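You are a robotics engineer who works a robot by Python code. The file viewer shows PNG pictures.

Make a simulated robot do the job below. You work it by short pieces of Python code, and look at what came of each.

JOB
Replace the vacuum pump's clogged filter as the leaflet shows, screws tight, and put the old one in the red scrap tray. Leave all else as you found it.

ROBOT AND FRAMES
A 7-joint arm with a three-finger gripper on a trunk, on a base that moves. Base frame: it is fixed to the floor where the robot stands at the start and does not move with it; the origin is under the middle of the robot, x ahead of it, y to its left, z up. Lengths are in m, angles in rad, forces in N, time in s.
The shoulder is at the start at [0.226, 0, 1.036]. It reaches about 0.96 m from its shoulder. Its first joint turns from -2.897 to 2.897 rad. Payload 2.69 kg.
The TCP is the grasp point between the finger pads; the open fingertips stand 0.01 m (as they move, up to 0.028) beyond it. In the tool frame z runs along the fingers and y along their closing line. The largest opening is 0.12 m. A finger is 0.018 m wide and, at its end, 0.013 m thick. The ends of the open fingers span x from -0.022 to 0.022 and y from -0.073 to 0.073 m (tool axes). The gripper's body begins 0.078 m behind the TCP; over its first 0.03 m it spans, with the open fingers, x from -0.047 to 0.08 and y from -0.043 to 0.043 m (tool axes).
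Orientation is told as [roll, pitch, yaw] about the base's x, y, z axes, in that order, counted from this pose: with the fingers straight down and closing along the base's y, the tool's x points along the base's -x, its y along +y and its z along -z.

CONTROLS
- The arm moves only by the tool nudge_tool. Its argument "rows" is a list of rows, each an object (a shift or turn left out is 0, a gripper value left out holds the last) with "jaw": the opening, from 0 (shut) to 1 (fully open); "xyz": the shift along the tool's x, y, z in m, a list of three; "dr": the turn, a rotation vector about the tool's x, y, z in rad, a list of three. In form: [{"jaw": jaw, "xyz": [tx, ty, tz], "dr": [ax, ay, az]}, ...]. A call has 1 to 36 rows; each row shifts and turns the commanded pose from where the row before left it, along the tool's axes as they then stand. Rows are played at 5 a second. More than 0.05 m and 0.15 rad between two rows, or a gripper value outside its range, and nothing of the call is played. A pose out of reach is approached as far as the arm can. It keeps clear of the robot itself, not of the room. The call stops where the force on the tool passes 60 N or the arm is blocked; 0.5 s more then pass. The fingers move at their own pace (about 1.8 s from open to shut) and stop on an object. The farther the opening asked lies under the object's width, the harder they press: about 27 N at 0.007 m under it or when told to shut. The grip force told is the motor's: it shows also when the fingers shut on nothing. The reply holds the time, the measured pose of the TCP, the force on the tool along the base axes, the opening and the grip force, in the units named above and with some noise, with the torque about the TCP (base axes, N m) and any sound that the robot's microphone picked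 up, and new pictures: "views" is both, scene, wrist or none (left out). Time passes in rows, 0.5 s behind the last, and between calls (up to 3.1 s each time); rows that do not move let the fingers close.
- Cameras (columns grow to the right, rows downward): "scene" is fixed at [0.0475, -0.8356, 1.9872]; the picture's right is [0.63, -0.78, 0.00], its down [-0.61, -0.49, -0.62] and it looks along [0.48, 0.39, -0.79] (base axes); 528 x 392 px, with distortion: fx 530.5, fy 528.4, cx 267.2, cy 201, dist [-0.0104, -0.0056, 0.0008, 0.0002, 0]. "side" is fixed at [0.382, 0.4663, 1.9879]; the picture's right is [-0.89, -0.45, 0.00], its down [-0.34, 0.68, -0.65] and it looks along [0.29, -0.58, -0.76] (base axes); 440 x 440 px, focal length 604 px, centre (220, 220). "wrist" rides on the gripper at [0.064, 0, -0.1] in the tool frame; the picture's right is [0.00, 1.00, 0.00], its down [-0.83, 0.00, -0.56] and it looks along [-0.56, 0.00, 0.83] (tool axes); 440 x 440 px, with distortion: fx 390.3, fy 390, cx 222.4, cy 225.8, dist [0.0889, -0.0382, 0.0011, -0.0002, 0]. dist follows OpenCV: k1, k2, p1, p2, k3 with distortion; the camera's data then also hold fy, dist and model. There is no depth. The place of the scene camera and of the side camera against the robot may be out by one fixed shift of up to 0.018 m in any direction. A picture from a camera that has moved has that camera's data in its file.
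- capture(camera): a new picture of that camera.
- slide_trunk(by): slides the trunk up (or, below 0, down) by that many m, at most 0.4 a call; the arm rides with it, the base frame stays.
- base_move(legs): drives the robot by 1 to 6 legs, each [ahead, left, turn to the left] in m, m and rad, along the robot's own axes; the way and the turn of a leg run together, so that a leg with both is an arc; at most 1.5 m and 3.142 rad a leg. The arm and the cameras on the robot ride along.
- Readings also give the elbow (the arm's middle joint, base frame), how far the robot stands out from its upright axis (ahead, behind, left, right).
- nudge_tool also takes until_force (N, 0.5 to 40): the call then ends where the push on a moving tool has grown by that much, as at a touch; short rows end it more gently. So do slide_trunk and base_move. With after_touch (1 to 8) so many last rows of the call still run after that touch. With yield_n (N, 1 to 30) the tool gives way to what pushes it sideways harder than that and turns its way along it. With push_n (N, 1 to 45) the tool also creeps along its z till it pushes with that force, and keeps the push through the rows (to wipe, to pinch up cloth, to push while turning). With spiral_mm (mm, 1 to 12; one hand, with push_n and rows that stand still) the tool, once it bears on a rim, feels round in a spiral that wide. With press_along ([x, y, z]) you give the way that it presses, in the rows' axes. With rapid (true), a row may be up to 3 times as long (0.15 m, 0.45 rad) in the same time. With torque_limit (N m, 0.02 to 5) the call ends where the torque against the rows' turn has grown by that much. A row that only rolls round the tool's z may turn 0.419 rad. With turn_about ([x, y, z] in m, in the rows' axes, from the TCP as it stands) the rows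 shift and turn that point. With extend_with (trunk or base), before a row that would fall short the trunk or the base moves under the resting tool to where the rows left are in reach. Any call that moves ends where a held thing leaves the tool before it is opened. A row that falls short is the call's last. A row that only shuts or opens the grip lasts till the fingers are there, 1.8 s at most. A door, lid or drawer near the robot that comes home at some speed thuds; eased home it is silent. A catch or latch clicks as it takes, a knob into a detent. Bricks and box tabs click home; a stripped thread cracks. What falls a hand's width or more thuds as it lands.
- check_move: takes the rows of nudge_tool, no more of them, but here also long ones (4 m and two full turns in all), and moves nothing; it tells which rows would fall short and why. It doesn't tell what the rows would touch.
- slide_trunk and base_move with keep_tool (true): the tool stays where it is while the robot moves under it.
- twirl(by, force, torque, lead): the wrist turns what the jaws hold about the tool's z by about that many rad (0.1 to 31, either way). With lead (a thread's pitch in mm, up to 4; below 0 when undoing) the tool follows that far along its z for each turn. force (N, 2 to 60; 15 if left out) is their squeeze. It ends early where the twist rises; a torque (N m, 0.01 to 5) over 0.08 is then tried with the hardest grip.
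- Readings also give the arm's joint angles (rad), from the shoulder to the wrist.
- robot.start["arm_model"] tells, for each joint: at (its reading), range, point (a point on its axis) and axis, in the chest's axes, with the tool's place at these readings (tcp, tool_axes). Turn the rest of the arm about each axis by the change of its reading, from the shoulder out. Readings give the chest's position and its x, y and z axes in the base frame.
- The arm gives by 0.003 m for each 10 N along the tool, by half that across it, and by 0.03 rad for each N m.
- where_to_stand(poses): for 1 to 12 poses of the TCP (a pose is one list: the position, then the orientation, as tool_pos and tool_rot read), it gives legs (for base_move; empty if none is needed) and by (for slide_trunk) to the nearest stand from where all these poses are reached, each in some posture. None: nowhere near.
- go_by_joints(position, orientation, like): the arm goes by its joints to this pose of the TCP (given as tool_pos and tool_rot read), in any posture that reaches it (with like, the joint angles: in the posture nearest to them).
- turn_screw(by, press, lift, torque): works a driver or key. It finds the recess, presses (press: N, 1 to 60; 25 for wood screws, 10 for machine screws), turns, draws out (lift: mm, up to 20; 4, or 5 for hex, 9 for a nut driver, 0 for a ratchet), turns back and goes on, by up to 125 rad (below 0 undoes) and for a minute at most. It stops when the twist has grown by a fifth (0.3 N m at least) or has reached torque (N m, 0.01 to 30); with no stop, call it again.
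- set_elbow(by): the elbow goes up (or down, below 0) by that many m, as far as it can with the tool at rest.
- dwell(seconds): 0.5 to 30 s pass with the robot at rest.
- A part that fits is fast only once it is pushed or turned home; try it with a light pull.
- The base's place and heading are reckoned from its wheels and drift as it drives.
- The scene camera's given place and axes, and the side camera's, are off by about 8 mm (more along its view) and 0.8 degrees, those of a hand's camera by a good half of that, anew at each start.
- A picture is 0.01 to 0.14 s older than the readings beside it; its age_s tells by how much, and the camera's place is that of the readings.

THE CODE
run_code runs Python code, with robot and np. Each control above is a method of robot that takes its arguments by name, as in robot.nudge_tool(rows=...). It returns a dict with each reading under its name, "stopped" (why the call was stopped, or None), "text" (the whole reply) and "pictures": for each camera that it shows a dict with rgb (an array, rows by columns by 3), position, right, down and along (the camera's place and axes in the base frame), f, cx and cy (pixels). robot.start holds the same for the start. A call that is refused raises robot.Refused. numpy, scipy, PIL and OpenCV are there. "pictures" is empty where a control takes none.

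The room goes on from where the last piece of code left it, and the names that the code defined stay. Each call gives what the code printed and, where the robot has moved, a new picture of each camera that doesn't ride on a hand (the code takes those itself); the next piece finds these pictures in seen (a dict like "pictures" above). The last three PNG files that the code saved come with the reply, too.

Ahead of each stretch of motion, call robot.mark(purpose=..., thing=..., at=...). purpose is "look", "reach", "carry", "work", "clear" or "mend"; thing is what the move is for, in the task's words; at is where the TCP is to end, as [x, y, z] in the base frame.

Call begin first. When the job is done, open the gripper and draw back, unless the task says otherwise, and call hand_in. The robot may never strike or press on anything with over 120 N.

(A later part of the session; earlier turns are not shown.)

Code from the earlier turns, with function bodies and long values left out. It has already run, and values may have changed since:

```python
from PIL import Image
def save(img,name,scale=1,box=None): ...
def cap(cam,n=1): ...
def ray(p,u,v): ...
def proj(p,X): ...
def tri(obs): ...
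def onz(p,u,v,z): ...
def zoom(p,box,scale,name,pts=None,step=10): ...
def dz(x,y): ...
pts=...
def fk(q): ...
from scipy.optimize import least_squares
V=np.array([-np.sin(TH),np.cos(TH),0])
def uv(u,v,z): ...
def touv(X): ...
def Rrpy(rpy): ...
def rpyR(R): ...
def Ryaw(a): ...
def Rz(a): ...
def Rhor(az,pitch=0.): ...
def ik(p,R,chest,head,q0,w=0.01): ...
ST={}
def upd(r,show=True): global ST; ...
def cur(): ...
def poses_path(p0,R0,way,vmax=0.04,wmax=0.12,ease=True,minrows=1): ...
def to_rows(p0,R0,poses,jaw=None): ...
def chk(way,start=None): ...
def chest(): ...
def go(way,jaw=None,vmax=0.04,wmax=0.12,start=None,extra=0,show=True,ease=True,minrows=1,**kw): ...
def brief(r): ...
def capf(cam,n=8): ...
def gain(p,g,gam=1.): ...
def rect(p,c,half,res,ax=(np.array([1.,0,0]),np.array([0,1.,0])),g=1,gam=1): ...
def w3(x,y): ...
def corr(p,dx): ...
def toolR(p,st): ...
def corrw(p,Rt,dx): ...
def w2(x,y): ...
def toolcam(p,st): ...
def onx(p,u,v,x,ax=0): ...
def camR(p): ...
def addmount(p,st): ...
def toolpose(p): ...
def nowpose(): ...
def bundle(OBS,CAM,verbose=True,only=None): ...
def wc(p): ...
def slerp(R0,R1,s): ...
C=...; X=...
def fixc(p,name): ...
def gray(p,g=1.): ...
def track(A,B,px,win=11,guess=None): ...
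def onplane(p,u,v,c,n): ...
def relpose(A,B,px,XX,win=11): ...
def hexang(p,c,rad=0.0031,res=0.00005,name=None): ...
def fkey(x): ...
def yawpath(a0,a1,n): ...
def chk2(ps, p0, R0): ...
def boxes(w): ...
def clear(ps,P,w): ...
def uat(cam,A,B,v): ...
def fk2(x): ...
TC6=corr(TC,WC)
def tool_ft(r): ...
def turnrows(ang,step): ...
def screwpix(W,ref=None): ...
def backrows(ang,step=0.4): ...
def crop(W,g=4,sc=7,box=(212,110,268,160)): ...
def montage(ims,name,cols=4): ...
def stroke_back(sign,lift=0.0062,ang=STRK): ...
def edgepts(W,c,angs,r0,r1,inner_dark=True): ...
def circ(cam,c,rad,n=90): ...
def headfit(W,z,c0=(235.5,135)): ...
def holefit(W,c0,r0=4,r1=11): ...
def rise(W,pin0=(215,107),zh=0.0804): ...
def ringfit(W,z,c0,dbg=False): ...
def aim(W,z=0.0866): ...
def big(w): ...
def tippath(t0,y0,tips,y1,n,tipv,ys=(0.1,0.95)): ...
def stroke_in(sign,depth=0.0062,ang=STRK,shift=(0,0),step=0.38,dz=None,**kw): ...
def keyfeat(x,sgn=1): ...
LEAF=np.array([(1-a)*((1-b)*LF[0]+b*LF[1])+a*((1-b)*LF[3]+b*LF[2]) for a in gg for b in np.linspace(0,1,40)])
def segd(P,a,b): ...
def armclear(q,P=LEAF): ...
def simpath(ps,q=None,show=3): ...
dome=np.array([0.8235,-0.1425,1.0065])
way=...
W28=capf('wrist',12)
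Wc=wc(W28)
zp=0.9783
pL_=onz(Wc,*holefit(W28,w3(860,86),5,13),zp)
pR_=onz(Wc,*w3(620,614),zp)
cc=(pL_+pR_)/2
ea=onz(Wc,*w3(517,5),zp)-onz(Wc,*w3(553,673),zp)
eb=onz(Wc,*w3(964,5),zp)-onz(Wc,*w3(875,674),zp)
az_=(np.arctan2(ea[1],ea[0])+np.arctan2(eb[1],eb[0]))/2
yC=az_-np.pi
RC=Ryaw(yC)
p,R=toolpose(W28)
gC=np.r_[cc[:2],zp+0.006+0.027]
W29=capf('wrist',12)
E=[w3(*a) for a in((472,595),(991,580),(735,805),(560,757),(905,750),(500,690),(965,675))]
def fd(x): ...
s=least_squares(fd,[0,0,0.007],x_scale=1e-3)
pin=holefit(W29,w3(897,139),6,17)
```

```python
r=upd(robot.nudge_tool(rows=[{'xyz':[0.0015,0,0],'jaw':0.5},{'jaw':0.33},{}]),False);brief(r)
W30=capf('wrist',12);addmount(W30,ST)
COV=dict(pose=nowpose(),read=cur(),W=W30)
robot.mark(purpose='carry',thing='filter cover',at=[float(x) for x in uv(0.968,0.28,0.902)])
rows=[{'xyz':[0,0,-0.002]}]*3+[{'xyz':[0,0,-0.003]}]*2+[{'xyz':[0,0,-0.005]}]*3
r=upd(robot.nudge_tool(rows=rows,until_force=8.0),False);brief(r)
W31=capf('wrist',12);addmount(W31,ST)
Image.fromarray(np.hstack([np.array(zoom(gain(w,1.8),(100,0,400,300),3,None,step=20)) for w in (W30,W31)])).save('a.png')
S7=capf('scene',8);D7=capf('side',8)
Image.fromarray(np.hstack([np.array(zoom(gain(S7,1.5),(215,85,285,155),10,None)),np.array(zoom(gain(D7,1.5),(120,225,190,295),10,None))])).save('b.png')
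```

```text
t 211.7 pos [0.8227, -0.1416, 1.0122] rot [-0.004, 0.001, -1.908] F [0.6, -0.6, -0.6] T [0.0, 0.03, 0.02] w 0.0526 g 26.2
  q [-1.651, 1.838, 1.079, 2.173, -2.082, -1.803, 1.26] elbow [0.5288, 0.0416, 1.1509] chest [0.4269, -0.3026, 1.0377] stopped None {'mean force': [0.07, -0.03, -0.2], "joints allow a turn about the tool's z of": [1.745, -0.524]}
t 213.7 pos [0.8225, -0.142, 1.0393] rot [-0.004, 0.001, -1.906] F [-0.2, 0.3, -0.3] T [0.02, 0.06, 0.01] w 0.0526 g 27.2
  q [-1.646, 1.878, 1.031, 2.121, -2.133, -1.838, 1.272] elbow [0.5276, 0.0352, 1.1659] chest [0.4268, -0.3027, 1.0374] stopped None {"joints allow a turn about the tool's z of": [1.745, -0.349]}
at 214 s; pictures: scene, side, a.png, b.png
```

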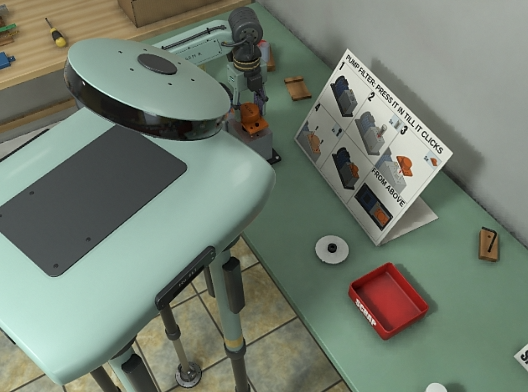

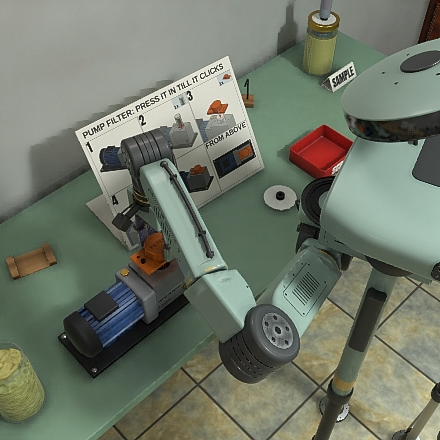

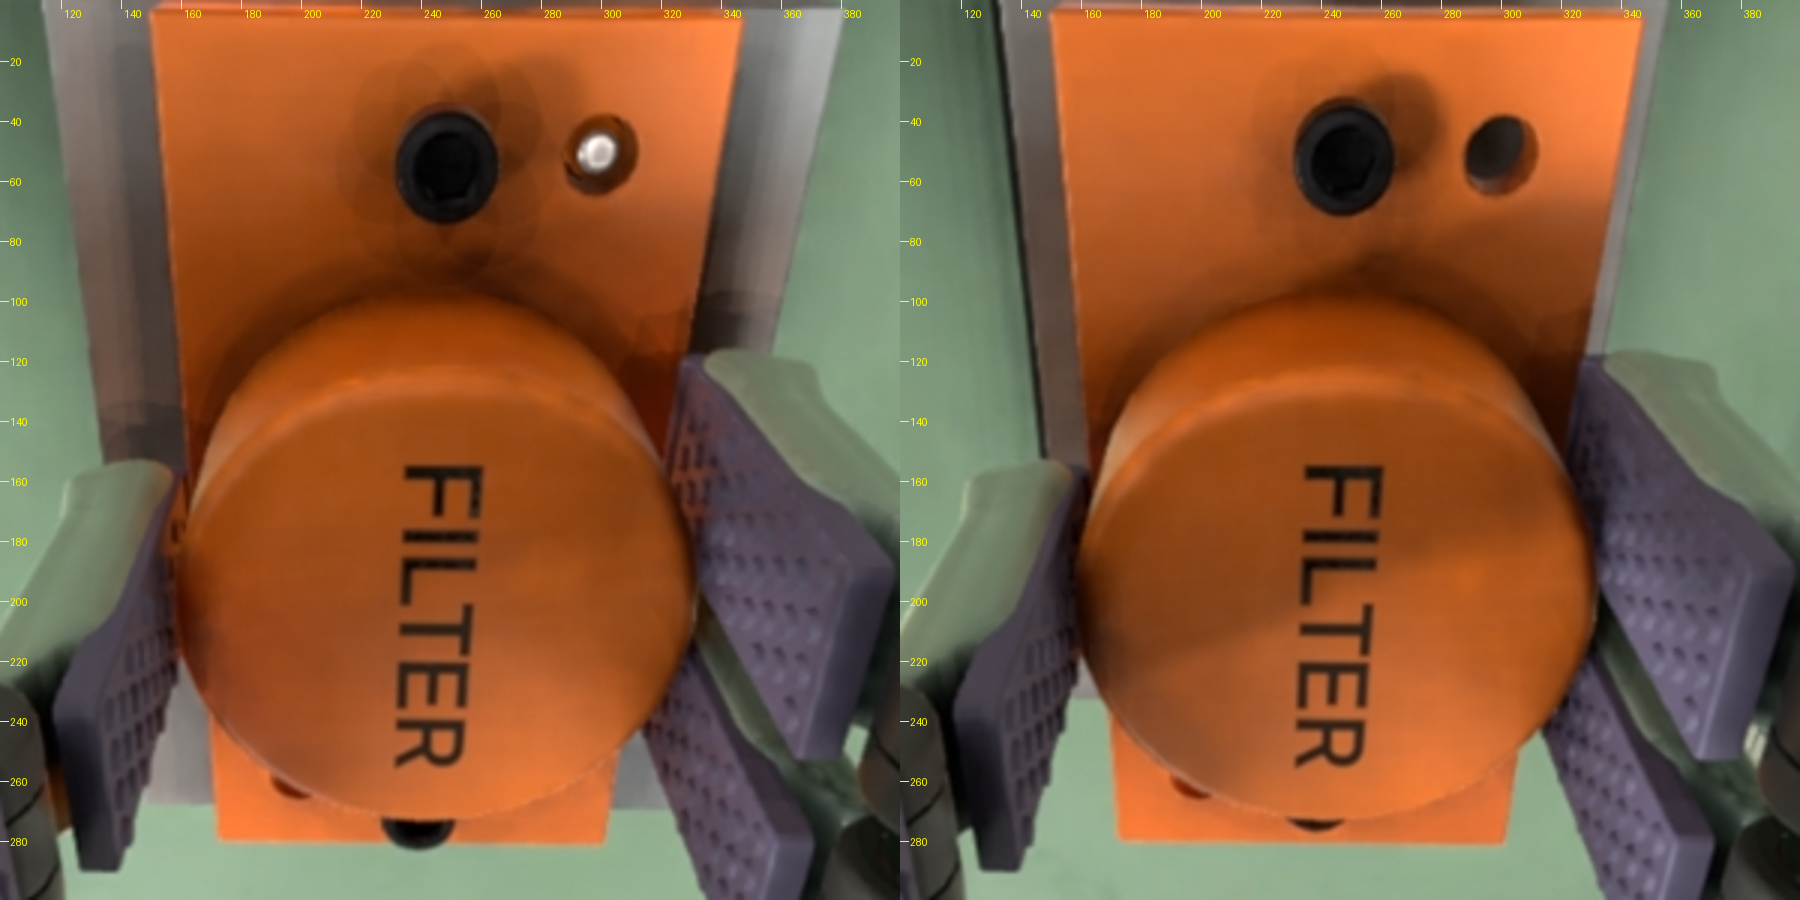

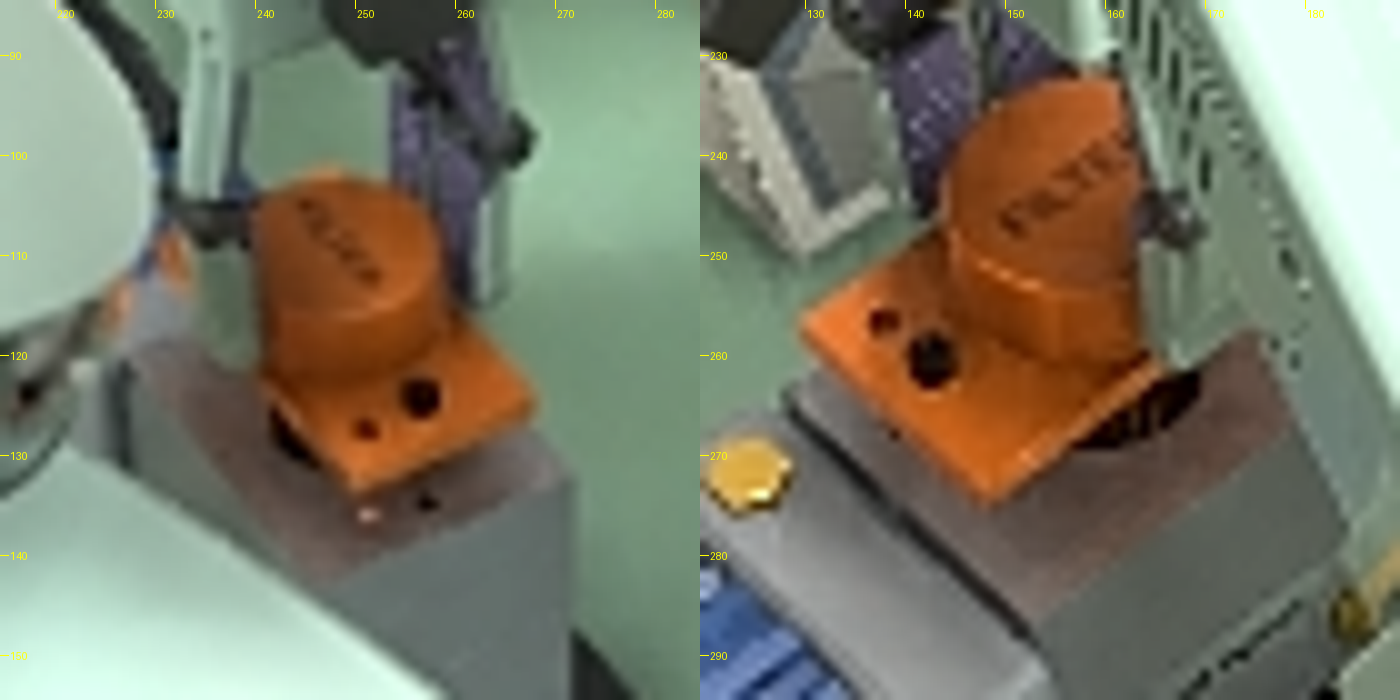

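```python
p,R=nowpose();RC=Ryaw(yC)
spot=uv(0.968,0.28,0.8995)
way=[(p+[0,0,0.024],RC),(uv(0.90,0.215,1.06),RC),(spot+[0,0,0.11],RC),(spot+[0,0,0.018],RC)]
ps=poses_path(p,R,way,0.022);print(np.round([touv(a) for a,b in ps],3),clear(ps,LEAF,0.06));t=robot.check_move(rows=to_rows(p,R,ps))['text'];print(t)
if t.startswith('every'):
    r=go(way,start=(p,R),vmax=0.022)
    W32=capf('wrist',6);addmount(W32,ST)
    zoom(gain(W32,1.5),(0,0,440,440),2,'a.png',step=50)
```

```text
[[0.822 0.143 1.05 ]
 [0.827 0.148 1.063]
 [0.843 0.162 1.063]
 [0.858 0.176 1.062]
 [0.874 0.191 1.062]
 [0.889 0.205 1.061]
 [0.904 0.219 1.059]
 [0.919 0.233 1.055]
 [0.933 0.247 1.049]
 [0.947 0.26  1.04 ]
 [0.96  0.272 1.028]
 [0.968 0.28  1.011]
 [0.968 0.28  0.991]
 [0.968 0.28  0.97 ]
 [0.968 0.28  0.949]
 [0.968 0.28  0.928]
 [0.968 0.28  0.918]] [160 162 149 138 129 122 119 117 119 123 129 127 122 118 114 111 110]
every row is in reach
t 217.5 pos [1.0053, -0.0641, 0.9206] rot [0.003, 0.0, -1.898] F [0.1, -0.3, -1.0] T [0.02, -0.02, 0.01] w 0.0526 g 27.4
  q [-1.286, 1.733, 1.428, 1.62, -1.742, -1.7, 1.545] elbow [0.6588, 0.032, 1.1023] chest [0.4269, -0.3026, 1.0374] stopped None {"joints allow a turn about the tool's z of": [1.396, -4.363]}
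  err [-0.5 -2.7  3.1] mm [-0.001  -0.0028  0.0045] 17 rows
at 217 s; pictures: scene, side, a.png
```

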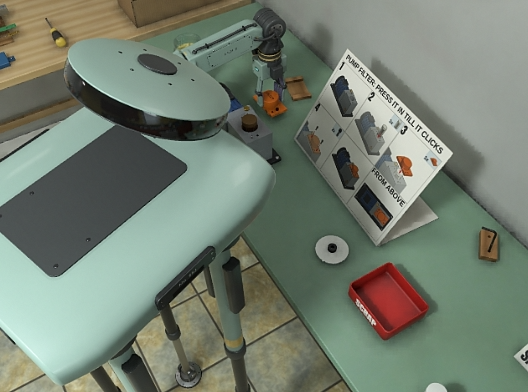

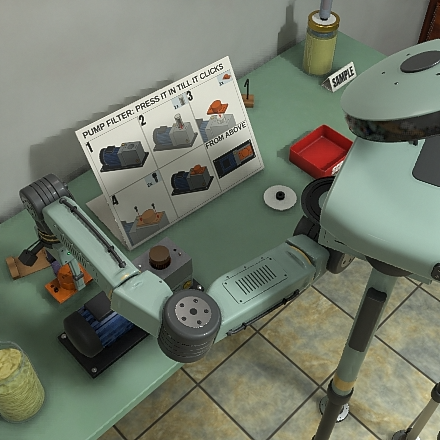

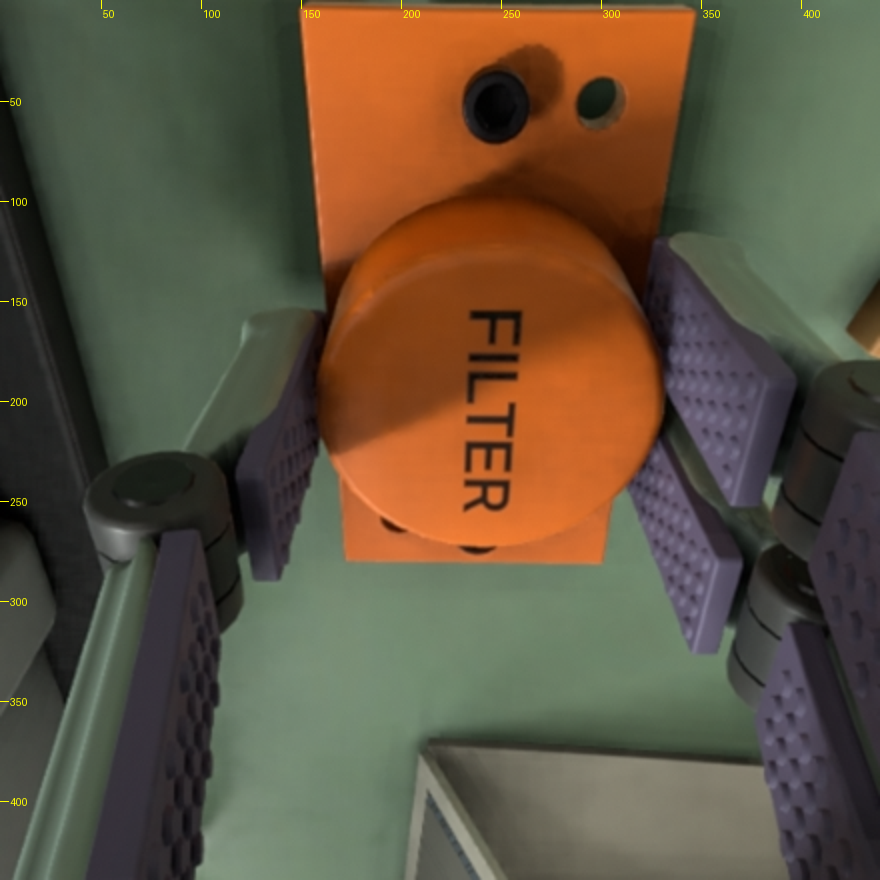

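```python
rows=[{'xyz':[0,0,0.004]}]*3+[{'xyz':[0,0,0.002]}]*9
r=upd(robot.nudge_tool(rows=rows,until_force=4.0),False);brief(r)
W33=capf('wrist',8);addmount(W33,ST)
zoom(gain(W33,1.8),(100,0,400,300),3,'a.png',step=20)
D8=capf('side',8);S8=capf('scene',8)
Image.fromarray(np.hstack([np.array(zoom(gain(S8,1.5),(225,80,295,150),10,None)),np.array(zoom(gain(D8,1.5),(120,225,190,295),10,None)),np.array(zoom(gain(D8,1.5),(35,245,105,315),10,None))])).save('b.png')
```

```text
t 219.7 pos [1.0064, -0.0614, 0.9011] rot [0.003, -0.002, -1.896] F [-0.4, 0.2, -1.7] T [0.0, 0.05, -0.01] w 0.0526 g 27.7
  q [-1.286, 1.71, 1.454, 1.627, -1.719, -1.674, 1.545] elbow [0.659, 0.0293, 1.0965] chest [0.4268, -0.3026, 1.0382] stopped stopped in row 9: the force on the tool changed by as much as was asked; the commanded pose now lies on the row's line, as far along as the tool got {"joints allow a turn about the tool's z of": [1.396, -4.538], 'stopped in row 9': "the force on the tool changed by as much as was asked; the commanded pose now lies on the row's line, as far along as the tool got"}
at 220 s; pictures: scene, side, a.png
```

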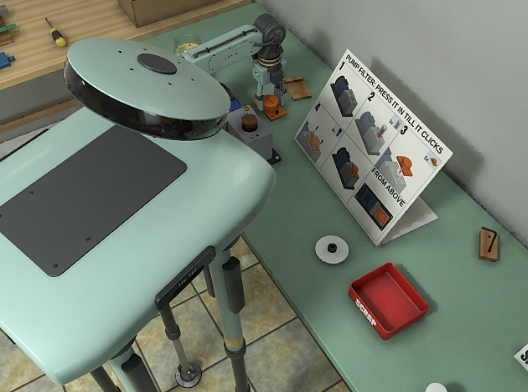

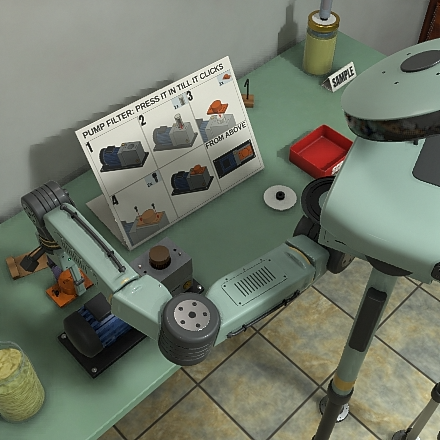

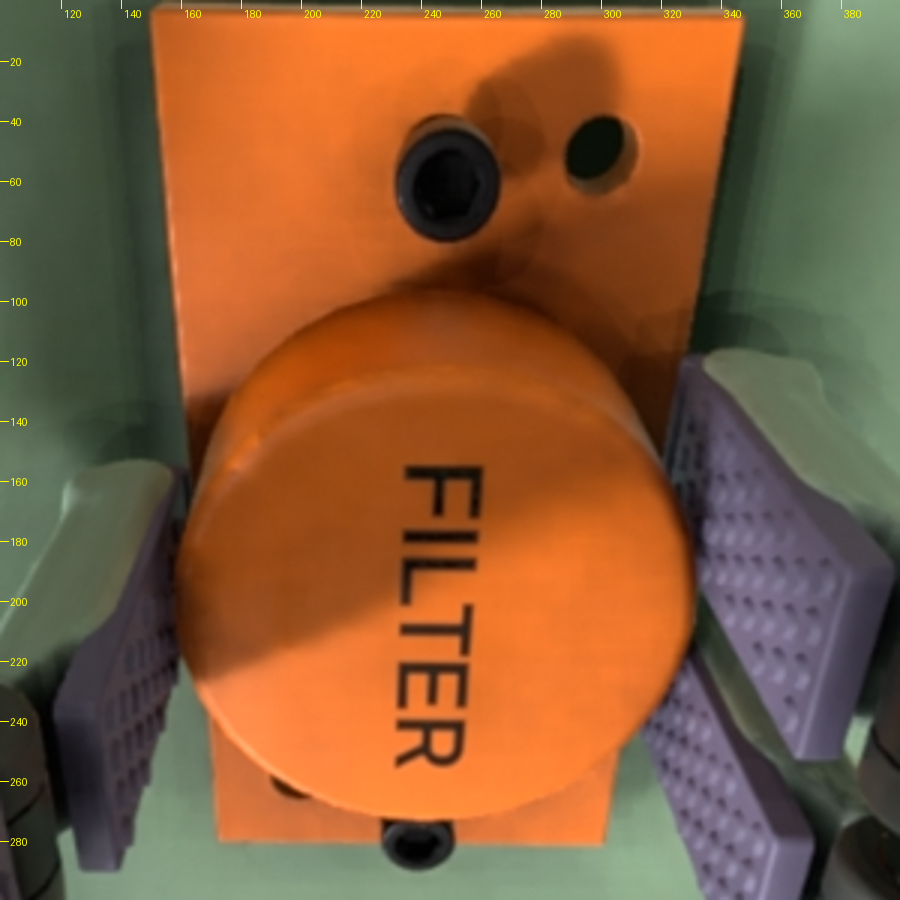

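```python
robot.mark(purpose='clear',thing='filter cover',at=[float(x) for x in spot+[0,0,0.1]])
r=upd(robot.nudge_tool(rows=[{'xyz':[0,0,0.0008]},{'jaw':0.58}]),False);brief(r)
W34=capf('wrist',8);addmount(W34,ST)
COVP=dict(pose=nowpose(),read=cur(),W=W34)
p,R=nowpose()
well=np.array([0.8228,-0.1413,0.971])
robot.mark(purpose='reach',thing='old filter',at=[0.8228,-0.1413,1.003])
way=[(p+[0,0,0.11],RC),(uv(0.90,0.215,1.058),RC),(well+[0,0,0.075],RC)]
ps=poses_path(p,R,way,0.034);print(np.round([touv(a) for a,b in ps],3))
r=go(way,start=(p,R),vmax=0.034,jaw=lambda s:0.58 if s<0.5 else 0.48)
W35=capf('wrist',12);addmount(W35,ST)
zoom(gain(W35,2),(0,0,440,440),3,'a.png',step=50,pts=proj(wc(W35),[well,well+[0,0,0.025]]))
```

```text
t 220.6 pos [1.0071, -0.0616, 0.9018] rot [0.003, -0.002, -1.896] F [-0.6, -0.4, 0.0] T [-0.03, 0.02, 0.01] w 0.0692 g 0.1
  q [-1.286, 1.712, 1.452, 1.627, -1.721, -1.676, 1.545] elbow [0.659, 0.0293, 1.0965] chest [0.4269, -0.3026, 1.0383] stopped None {"joints allow a turn about the tool's z of": [1.396, -4.538]}
[[0.968 0.281 0.92 ]
 [0.968 0.281 0.952]
 [0.968 0.281 0.985]
 [0.968 0.28  1.018]
 [0.95  0.263 1.039]
 [0.929 0.242 1.051]
 [0.906 0.22  1.058]
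 [0.882 0.198 1.058]
 [0.858 0.176 1.056]
 [0.834 0.154 1.05 ]
 [0.822 0.143 1.046]]
t 223.3 pos [0.8235, -0.14, 1.046] rot [0.0, -0.001, -1.902] F [1.0, -0.3, -0.1] T [0.01, 0.03, 0.0] w 0.0573 g 0.0
  q [-1.634, 1.866, 1.014, 2.108, -2.131, -1.859, 1.264] elbow [0.5341, 0.0394, 1.1604] chest [0.4269, -0.3027, 1.0383] stopped None {"joints allow a turn about the tool's z of": [1.745, -0.349]}
  err [0.7 1.3 0. ] mm [-0.0009  0.0003  0.0005] 11 rows
at 223 s; pictures: scene, side, a.png
```

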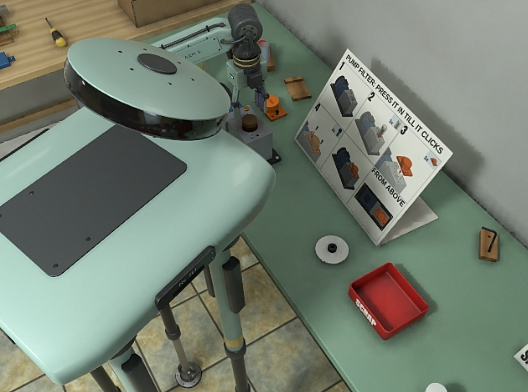

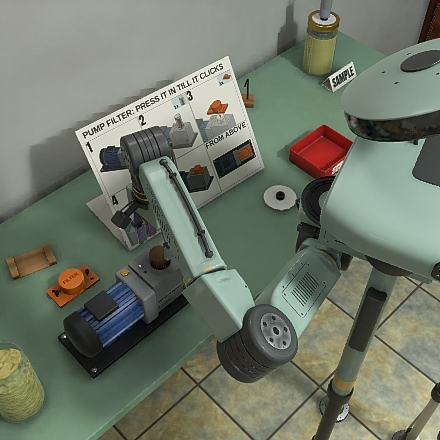

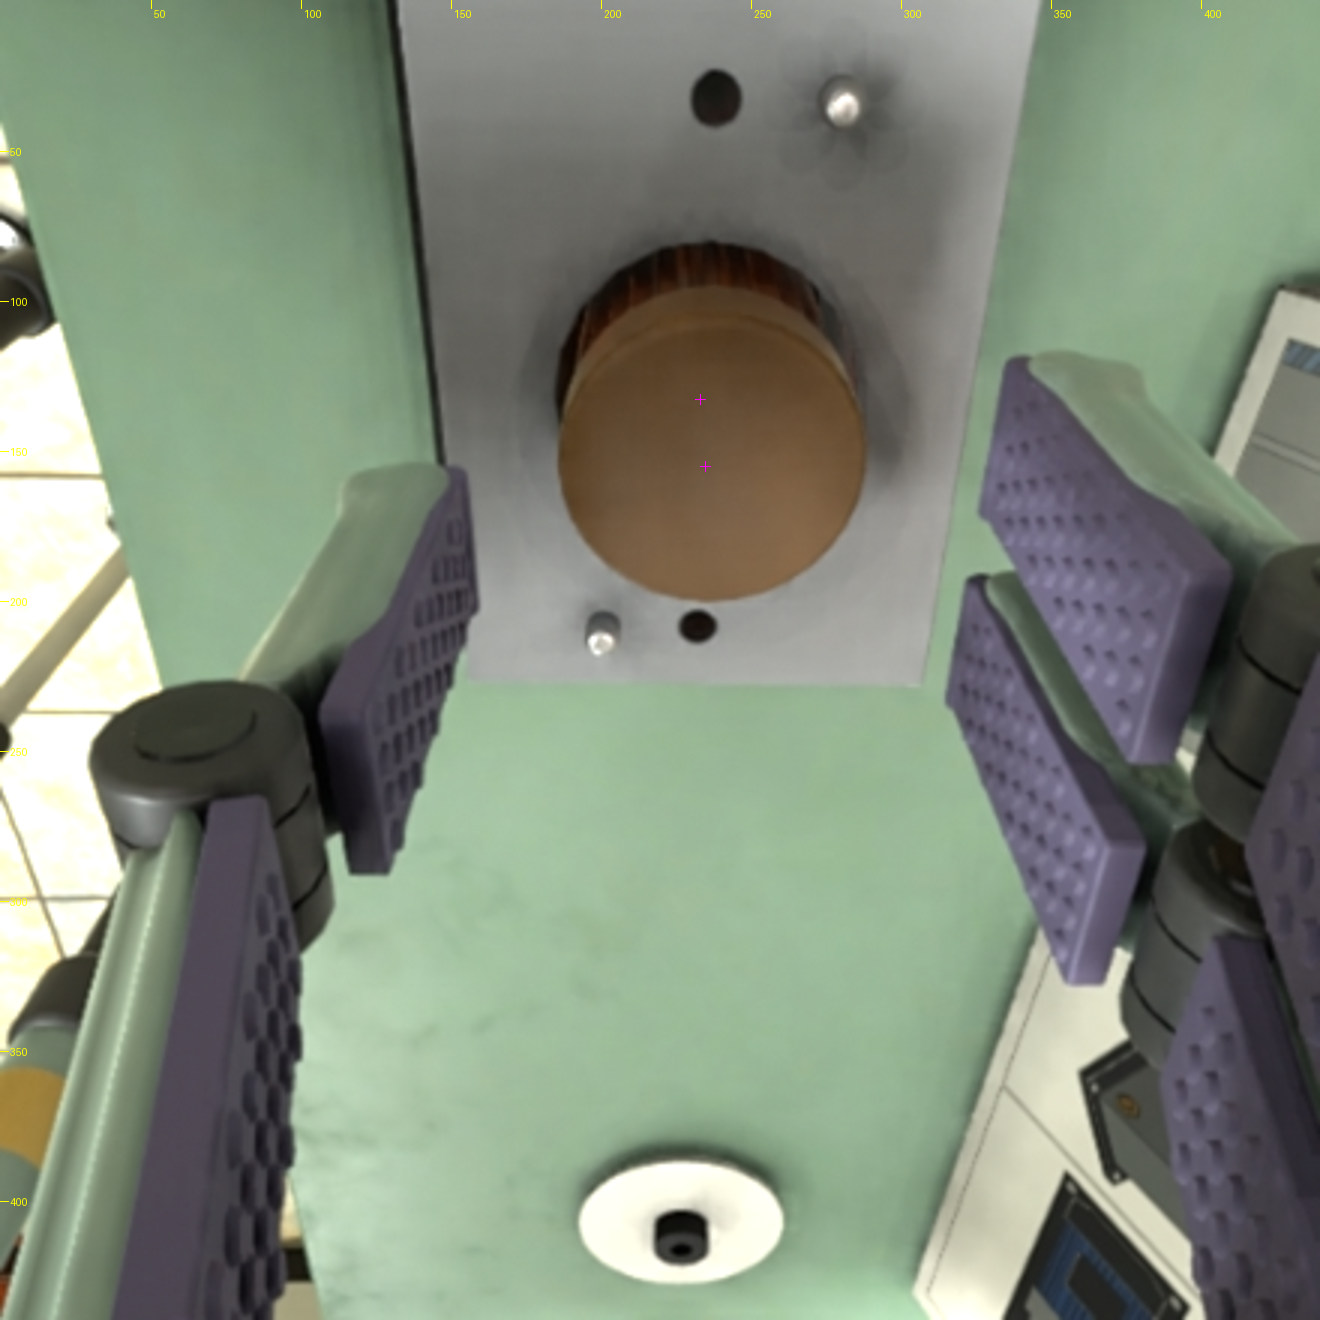

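```python
def holes_tool(W,a,b,sp=0.0806):
    ha=holefit(W,a,4,13);hb=holefit(W,b,2,9)
    zs=np.arange(0.03,0.2,0.0001);d=np.array([np.linalg.norm(onx(TC6,*ha,z,2)-onx(TC6,*hb,z,2)) for z in zs]);z=zs[np.argmin(abs(d-sp))]
    return onx(TC6,*ha,z,2),onx(TC6,*hb,z,2)
ha,hb=holes_tool(W35,w3(716,98),w3(698,626));wt=(ha+hb)/2;p,R=toolpose(W35);print(ha,hb,wt,p+R@wt)
def circfit(E,z):
    L=np.array([onx(TC6,*e,z,2)[:2] for e in E]);s=least_squares(lambda x:(np.linalg.norm(L-x[:2],axis=1)-x[2])*1e3,np.r_[L.mean(0),0.018],x_scale=1e-3);return s.x,np.abs(s.fun).max().round(2)
E=[w3(*a) for a in((558,460),(866,455),(710,602),(712,318),(605,563),(815,563))]
for z_ in(0.046,0.048,0.05,0.052,0.054): print(z_,circfit(E,z_))
print('well',circfit([w3(*a) for a in((556,390),(712,241),(600,291),(820,291),(640,260),(780,257))],wt[2]))
```

```text
[ 0.0394 -0.0007  0.0753] [-0.0412 -0.0006  0.0753] [-0.0009 -0.0007  0.0753] [ 0.8235 -0.1414  0.971 ]
0.046 (array([ 0.0003, -0.0007,  0.0199]), np.float64(0.19))
0.048 (array([-0.0006, -0.0006,  0.0201]), np.float64(0.2))
0.05 (array([-0.0015, -0.0005,  0.0204]), np.float64(0.2))
0.052 (array([-0.0024, -0.0004,  0.0207]), np.float64(0.2))
0.054 (array([-0.0032, -0.0003,  0.021 ]), np.float64(0.2))
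well (array([-0.0012, -0.0003,  0.0228]), np.float64(0.23))
at 223 s; pictures: none, as the robot has not moved
```

```python
WELL=p+R@wt
gF=WELL+[0,0,0.0325]
r=go([(gF,RC)],start=(p,R),vmax=0.018,extra=1)
W36=capf('wrist',12);addmount(W36,ST)
ha,hb=holes_tool(W36,proj(TC6,[0.0403,0,0.0325])[0],proj(TC6,[-0.0403,0,0.0325])[0]) if False else (None,None)
hp=holefit(W36,proj(TC6,[0.0403,0,0.0325])[0],6,16);print(hp,onx(TC6,*hp,0.0325,2))
zoom(gain(W36,2),(60,0,420,320),3,'a.png',step=20,pts=np.vstack([circ(TC6,[0,0,0.0057],0.0201,24),[hp]]))
```

```text
t 224.5 pos [0.8225, -0.1438, 1.002] rot [-0.002, -0.001, -1.902] F [-0.3, -0.3, 0.2] T [0.0, 0.03, -0.01] w 0.0573 g 0.1
  q [-1.682, 1.874, 1.114, 2.194, -2.093, -1.74, 1.278] elbow [0.5204, 0.0397, 1.1603] chest [0.4269, -0.3026, 1.0375] stopped None {"joints allow a turn about the tool's z of": [1.745, -0.349]}
  err [-1.  -2.4 -1.5] mm [-0.0003  0.0022  0.0005] 5 rows
[250.2527  44.1524] [0.0422 0.0013 0.0325]
at 225 s; pictures: scene, side, a.png
```

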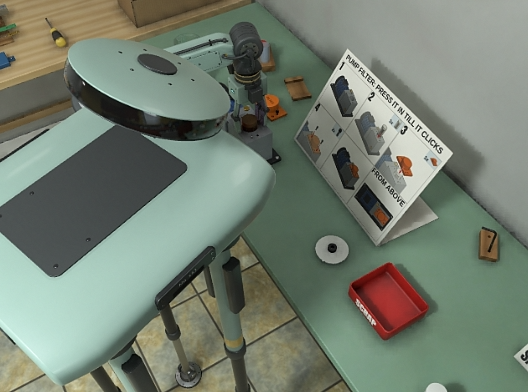

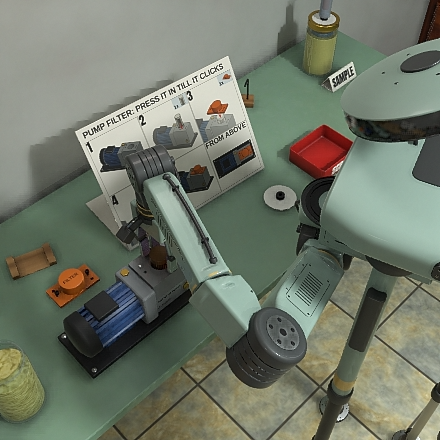

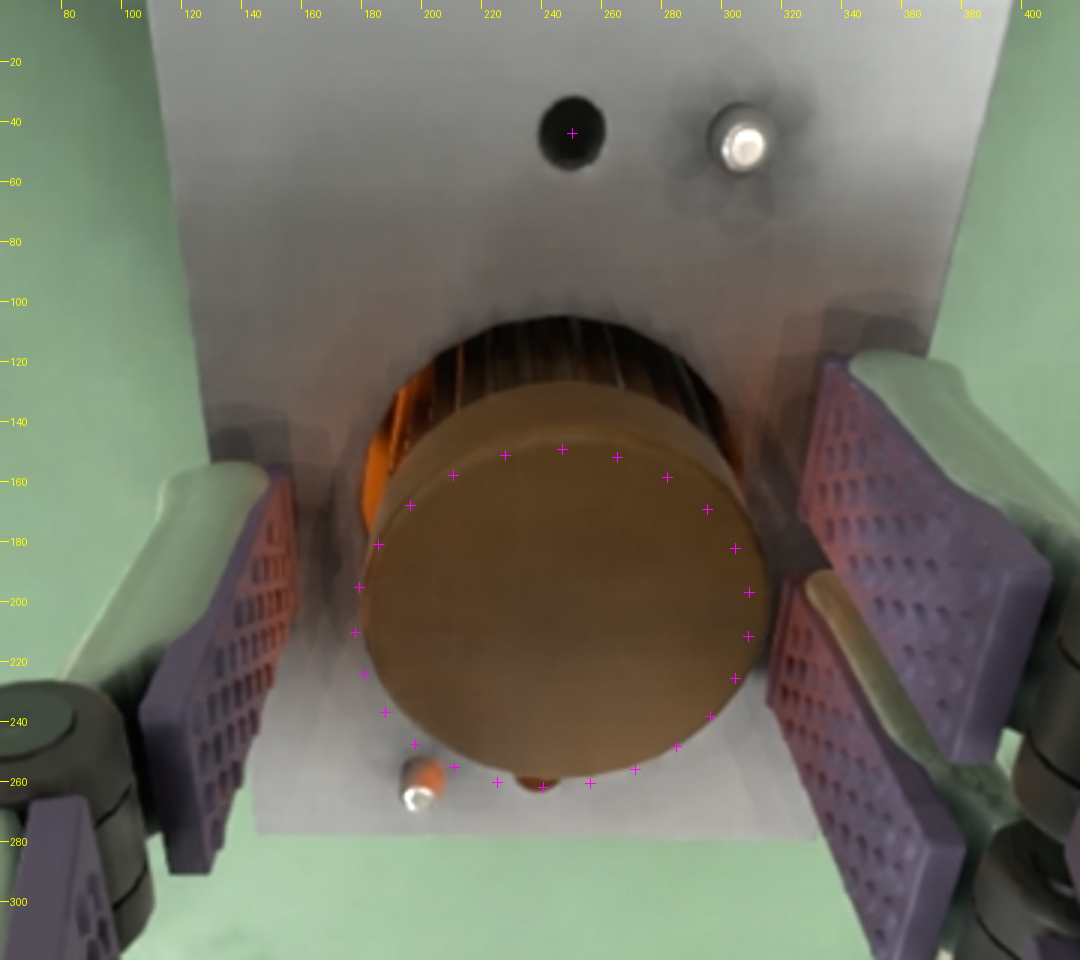

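```python
r=upd(robot.nudge_tool(rows=[{'xyz':[0.002,0.0013,0],'jaw':0.41},{'jaw':0.2},{}]),False);brief(r)
W37=capf('wrist',12);addmount(W37,ST)
OLD=dict(pose=nowpose(),read=cur(),W=W37)
robot.mark(purpose='work',thing='old filter (pull out)',at=[0.8235,-0.1414,1.07])
rows=[{'xyz':[0,0,-0.002]}]*8+[{'xyz':[0,0,-0.004]}]*3
r=upd(robot.nudge_tool(rows=rows,until_force=35.0),False);brief(r)
W38=capf('wrist',8);addmount(W38,ST)
Image.fromarray(np.hstack([np.array(zoom(gain(w,2),(100,0,400,300),3,None,step=20)) for w in (W37,W38)])).save('a.png')
```

```text
t 225.6 pos [0.825, -0.1403, 1.0027] rot [-0.002, -0.001, -1.9] F [-0.7, 0.0, 0.5] T [-0.01, 0.02, 0.0] w 0.0399 g 26.7
  q [-1.677, 1.873, 1.117, 2.185, -2.087, -1.742, 1.283] elbow [0.5233, 0.0362, 1.1588] chest [0.4269, -0.3026, 1.0375] stopped None {'mean force': [-0.77, 0.11, -0.26], "joints allow a turn about the tool's z of": [1.745, -0.349]}
t 228.1 pos [0.8254, -0.1417, 1.0301] rot [0.0, -0.003, -1.902] F [-0.4, 0.1, -0.4] T [0.03, 0.01, 0.01] w 0.0399 g 27.5
  q [-1.674, 1.906, 1.07, 2.136, -2.136, -1.778, 1.295] elbow [0.5219, 0.0356, 1.1702] chest [0.4269, -0.3026, 1.0373] stopped None {"joints allow a turn about the tool's z of": [1.745, -0.175], 'heard': 'pop'}
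at 228 s; pictures: scene, side, a.png
```

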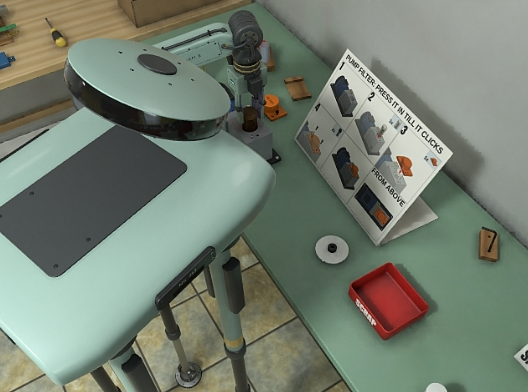

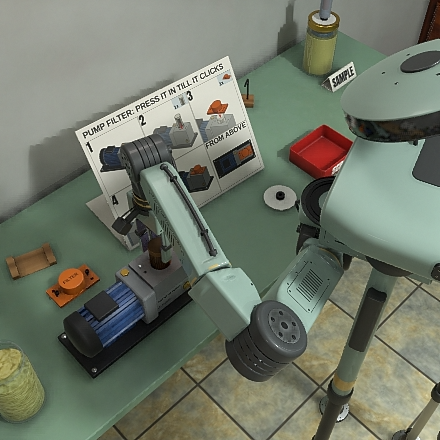

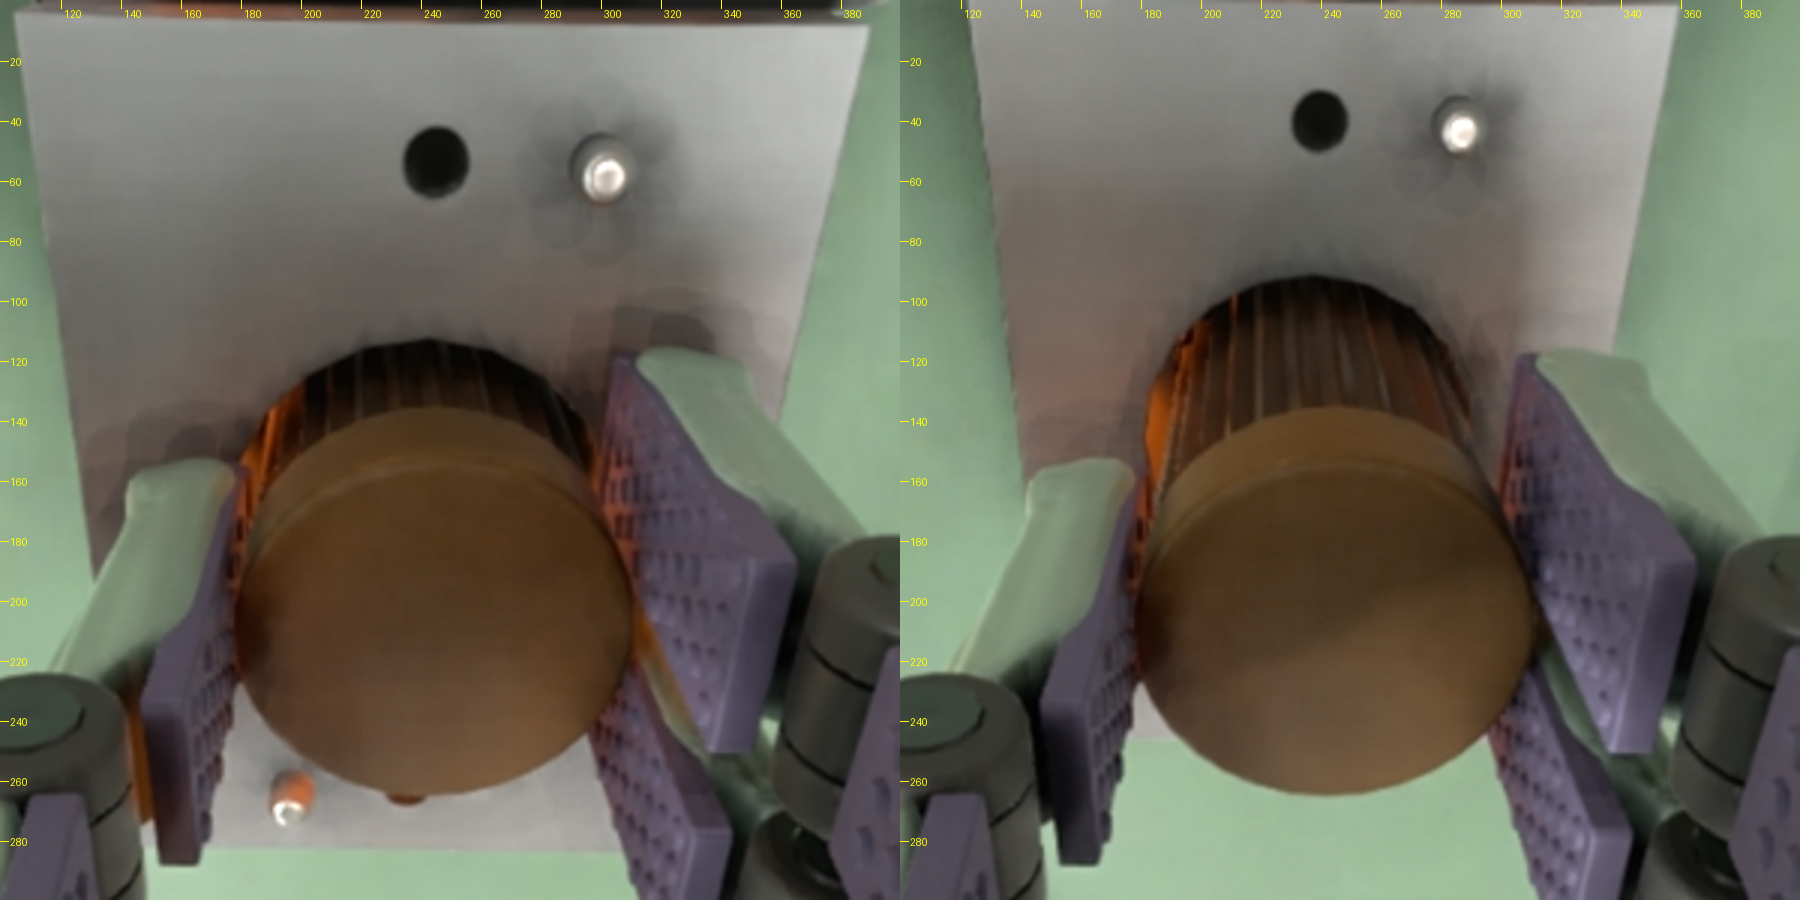

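```python
tc=np.array([tri([(C['S'],*pts['tray c%d'%i][0]),(C['D'],*pts['tray c%d'%i][1])])[0] for i in(1,2,3,4)]);tray=tc.mean(0);print(tc,touv(tray))
nf=tri([(C['S'],435,392.8),(C['D'],399.3,111.3)]);print(nf,touv(nf[0]),onz(C['D'],393.3,131.5,0.862))
p,R=nowpose()
robot.mark(purpose='carry',thing='old filter to the red scrap tray',at=[float(tray[0]),float(tray[1]),0.951])
way=[(p+[0,0,0.052],RC),(uv(0.86,-0.06,1.08),RC),(uv(0.86,-0.30,1.05),RC),(np.r_[tray[:2],1.0],RC),(np.r_[tray[:2],0.972],RC)]
ps=poses_path(p,R,way,0.034);print(np.round([touv(a) for a,b in ps],3),clear(ps,LEAF,0.04));t=robot.check_move(rows=to_rows(p,R,ps))['text'];print(t)
simpath(ps,show=4)
```

```text
[[ 0.6279 -0.6011  0.9043]
 [ 0.736  -0.6416  0.9014]
 [ 0.6893 -0.7668  0.9066]
 [ 0.5799 -0.7285  0.9075]] [ 0.8499 -0.4237  0.9049]
(array([ 0.5175, -0.8684,  0.9393]), [0.0016017986723252367, 0.001601798672324993]) [ 0.7791 -0.6442  0.9393] [ 0.5197 -0.8774  0.862 ]
[[ 0.823  0.145  1.046]
 [ 0.823  0.145  1.08 ]
 [ 0.829  0.113  1.082]
 [ 0.836  0.081  1.081]
 [ 0.842  0.048  1.081]
 [ 0.848  0.015  1.081]
 [ 0.854 -0.018  1.081]
 [ 0.859 -0.051  1.08 ]
 [ 0.862 -0.085  1.079]
 [ 0.864 -0.118  1.077]
 [ 0.865 -0.151  1.074]
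 [ 0.865 -0.184  1.07 ]
 [ 0.864 -0.217  1.065]
 [ 0.862 -0.25   1.06 ]
 [ 0.861 -0.283  1.053]
 [ 0.859 -0.316  1.047]
 [ 0.857 -0.349  1.04 ]
 [ 0.854 -0.381  1.031]
 [ 0.851 -0.411  1.017]
 [ 0.85  -0.424  0.989]
 [ 0.85  -0.424  0.972]] [166 183 176 168 161 153 146 140 134 129 125 121 118 114 111 109 113 124 140 140 136]
every row is in reach
0 [-1.67  1.93  1.04  2.11 -2.16 -1.81  1.31] 0.0 elb [0.481 0.204 1.179] tcp [0.823 0.145 1.046] clr 0.239
4 [-1.58  2.08  0.92  2.16 -2.36 -1.74  1.08] 0.0 elb [0.519 0.187 1.232] tcp [0.842 0.048 1.081] clr 0.233
8 [-1.24  2.16  0.88  2.22 -2.45 -1.66  0.67] 0.0 elb [0.621 0.178 1.257] tcp [ 0.862 -0.085  1.079] clr 0.207
12 [-0.71  2.16  0.96  2.2  -2.39 -1.62  0.2 ] 0.0 elb [0.765 0.128 1.255] tcp [ 0.864 -0.217  1.065] clr 0.19
16 [-0.19  2.16  1.18  2.08 -2.27 -1.58 -0.11] 0.0 elb [0.865 0.012 1.25 ] tcp [ 0.857 -0.349  1.04 ] clr 0.184
20 [ 0.09  2.13  1.42  2.03 -2.14 -1.45 -0.23] 0.0 elb [ 0.9   -0.066  1.232] tcp [ 0.85  -0.424  0.972] clr 0.161
at 228 s; pictures: scene, side
```

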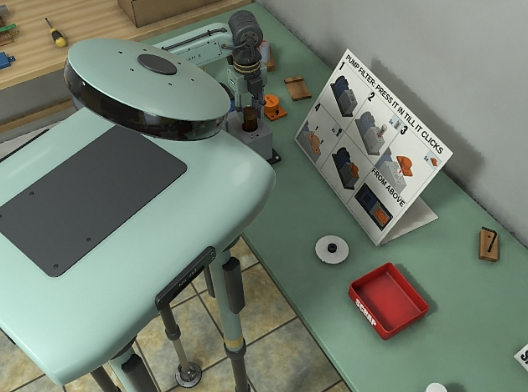

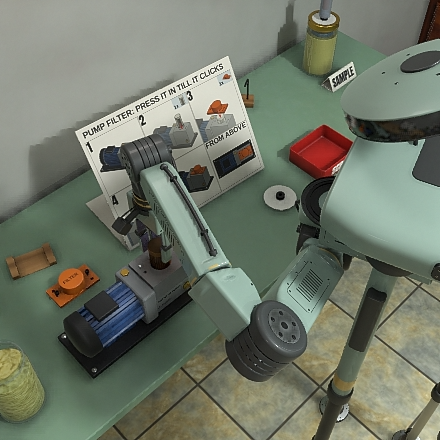

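```python
def run(ps,start,jaw=None,extra=0,show=True,**kw):
    p0,R0=start
    if callable(jaw): jaw=[jaw((i+1)/len(ps)) for i in range(len(ps))]
    rows=to_rows(p0,R0,ps,jaw)+[{}]*extra
    r=upd(robot.nudge_tool(rows=rows,**kw),False)
    if show: brief(r); print('  err',np.round((np.array(r['tool_pos'])-ps[-1][0])*1000,1),'mm',len(rows),'rows')
    return r
up=[(p+[0,0,d],RC) for d in(0.015,0.035,0.048)]
ps=up+poses_path(p+[0,0,0.048],RC,[(p+[0,0,0.055]-0.012*V,RC)]+way[1:],0.034)
r=run(ps,(p,R))
W39=capf('wrist',8);addmount(W39,ST)
zoom(gain(W39,1.5),(0,0,440,440),2,'a.png',step=50,pts=proj(wc(W39),np.vstack([tc,[nf[0]]])))
rows=[{'xyz':[0,0,0.004]}]*3+[{'xyz':[0,0,0.002]}]*12
r=upd(robot.nudge_tool(rows=rows,until_force=3.0),False);brief(r)
W40=capf('wrist',8);addmount(W40,ST)
zoom(gain(W40,1.5),(0,0,440,440),2,'b.png',step=50)
```

```text
t 233.1 pos [0.6638, -0.6842, 0.9702] rot [-0.004, -0.003, -1.896] F [0.1, -0.5, -0.3] T [0.01, -0.01, -0.02] w 0.0399 g 27.1
  q [0.138, 1.904, 1.309, 2.032, -1.986, -1.642, -0.332] elbow [0.8552, -0.3815, 1.1661] chest [0.4269, -0.3026, 1.0383] stopped None {"joints allow a turn about the tool's z of": [3.316, -2.793]}
  err [ 5.5  0.3 -1.8] mm 23 rows
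t 236.1 pos [0.6618, -0.6874, 0.945] rot [-0.004, -0.003, -1.896] F [0.0, 0.6, 0.1] T [-0.01, -0.01, 0.0] w 0.0399 g 26.8
  q [0.141, 1.881, 1.358, 2.059, -1.944, -1.602, -0.342] elbow [0.8572, -0.3857, 1.1548] chest [0.4268, -0.3026, 1.0382] stopped stopped in row 13: the force on the tool changed by as much as was asked; the commanded pose now lies on the row's line, as far along as the tool got {"joints allow a turn about the tool's z of": [3.316, -2.793], 'stopped in row 13': "the force on the tool changed by as much as was asked; the commanded pose now lies on the row's line, as far along as the tool got"}
at 236 s; pictures: scene, side, a.png, b.png
```

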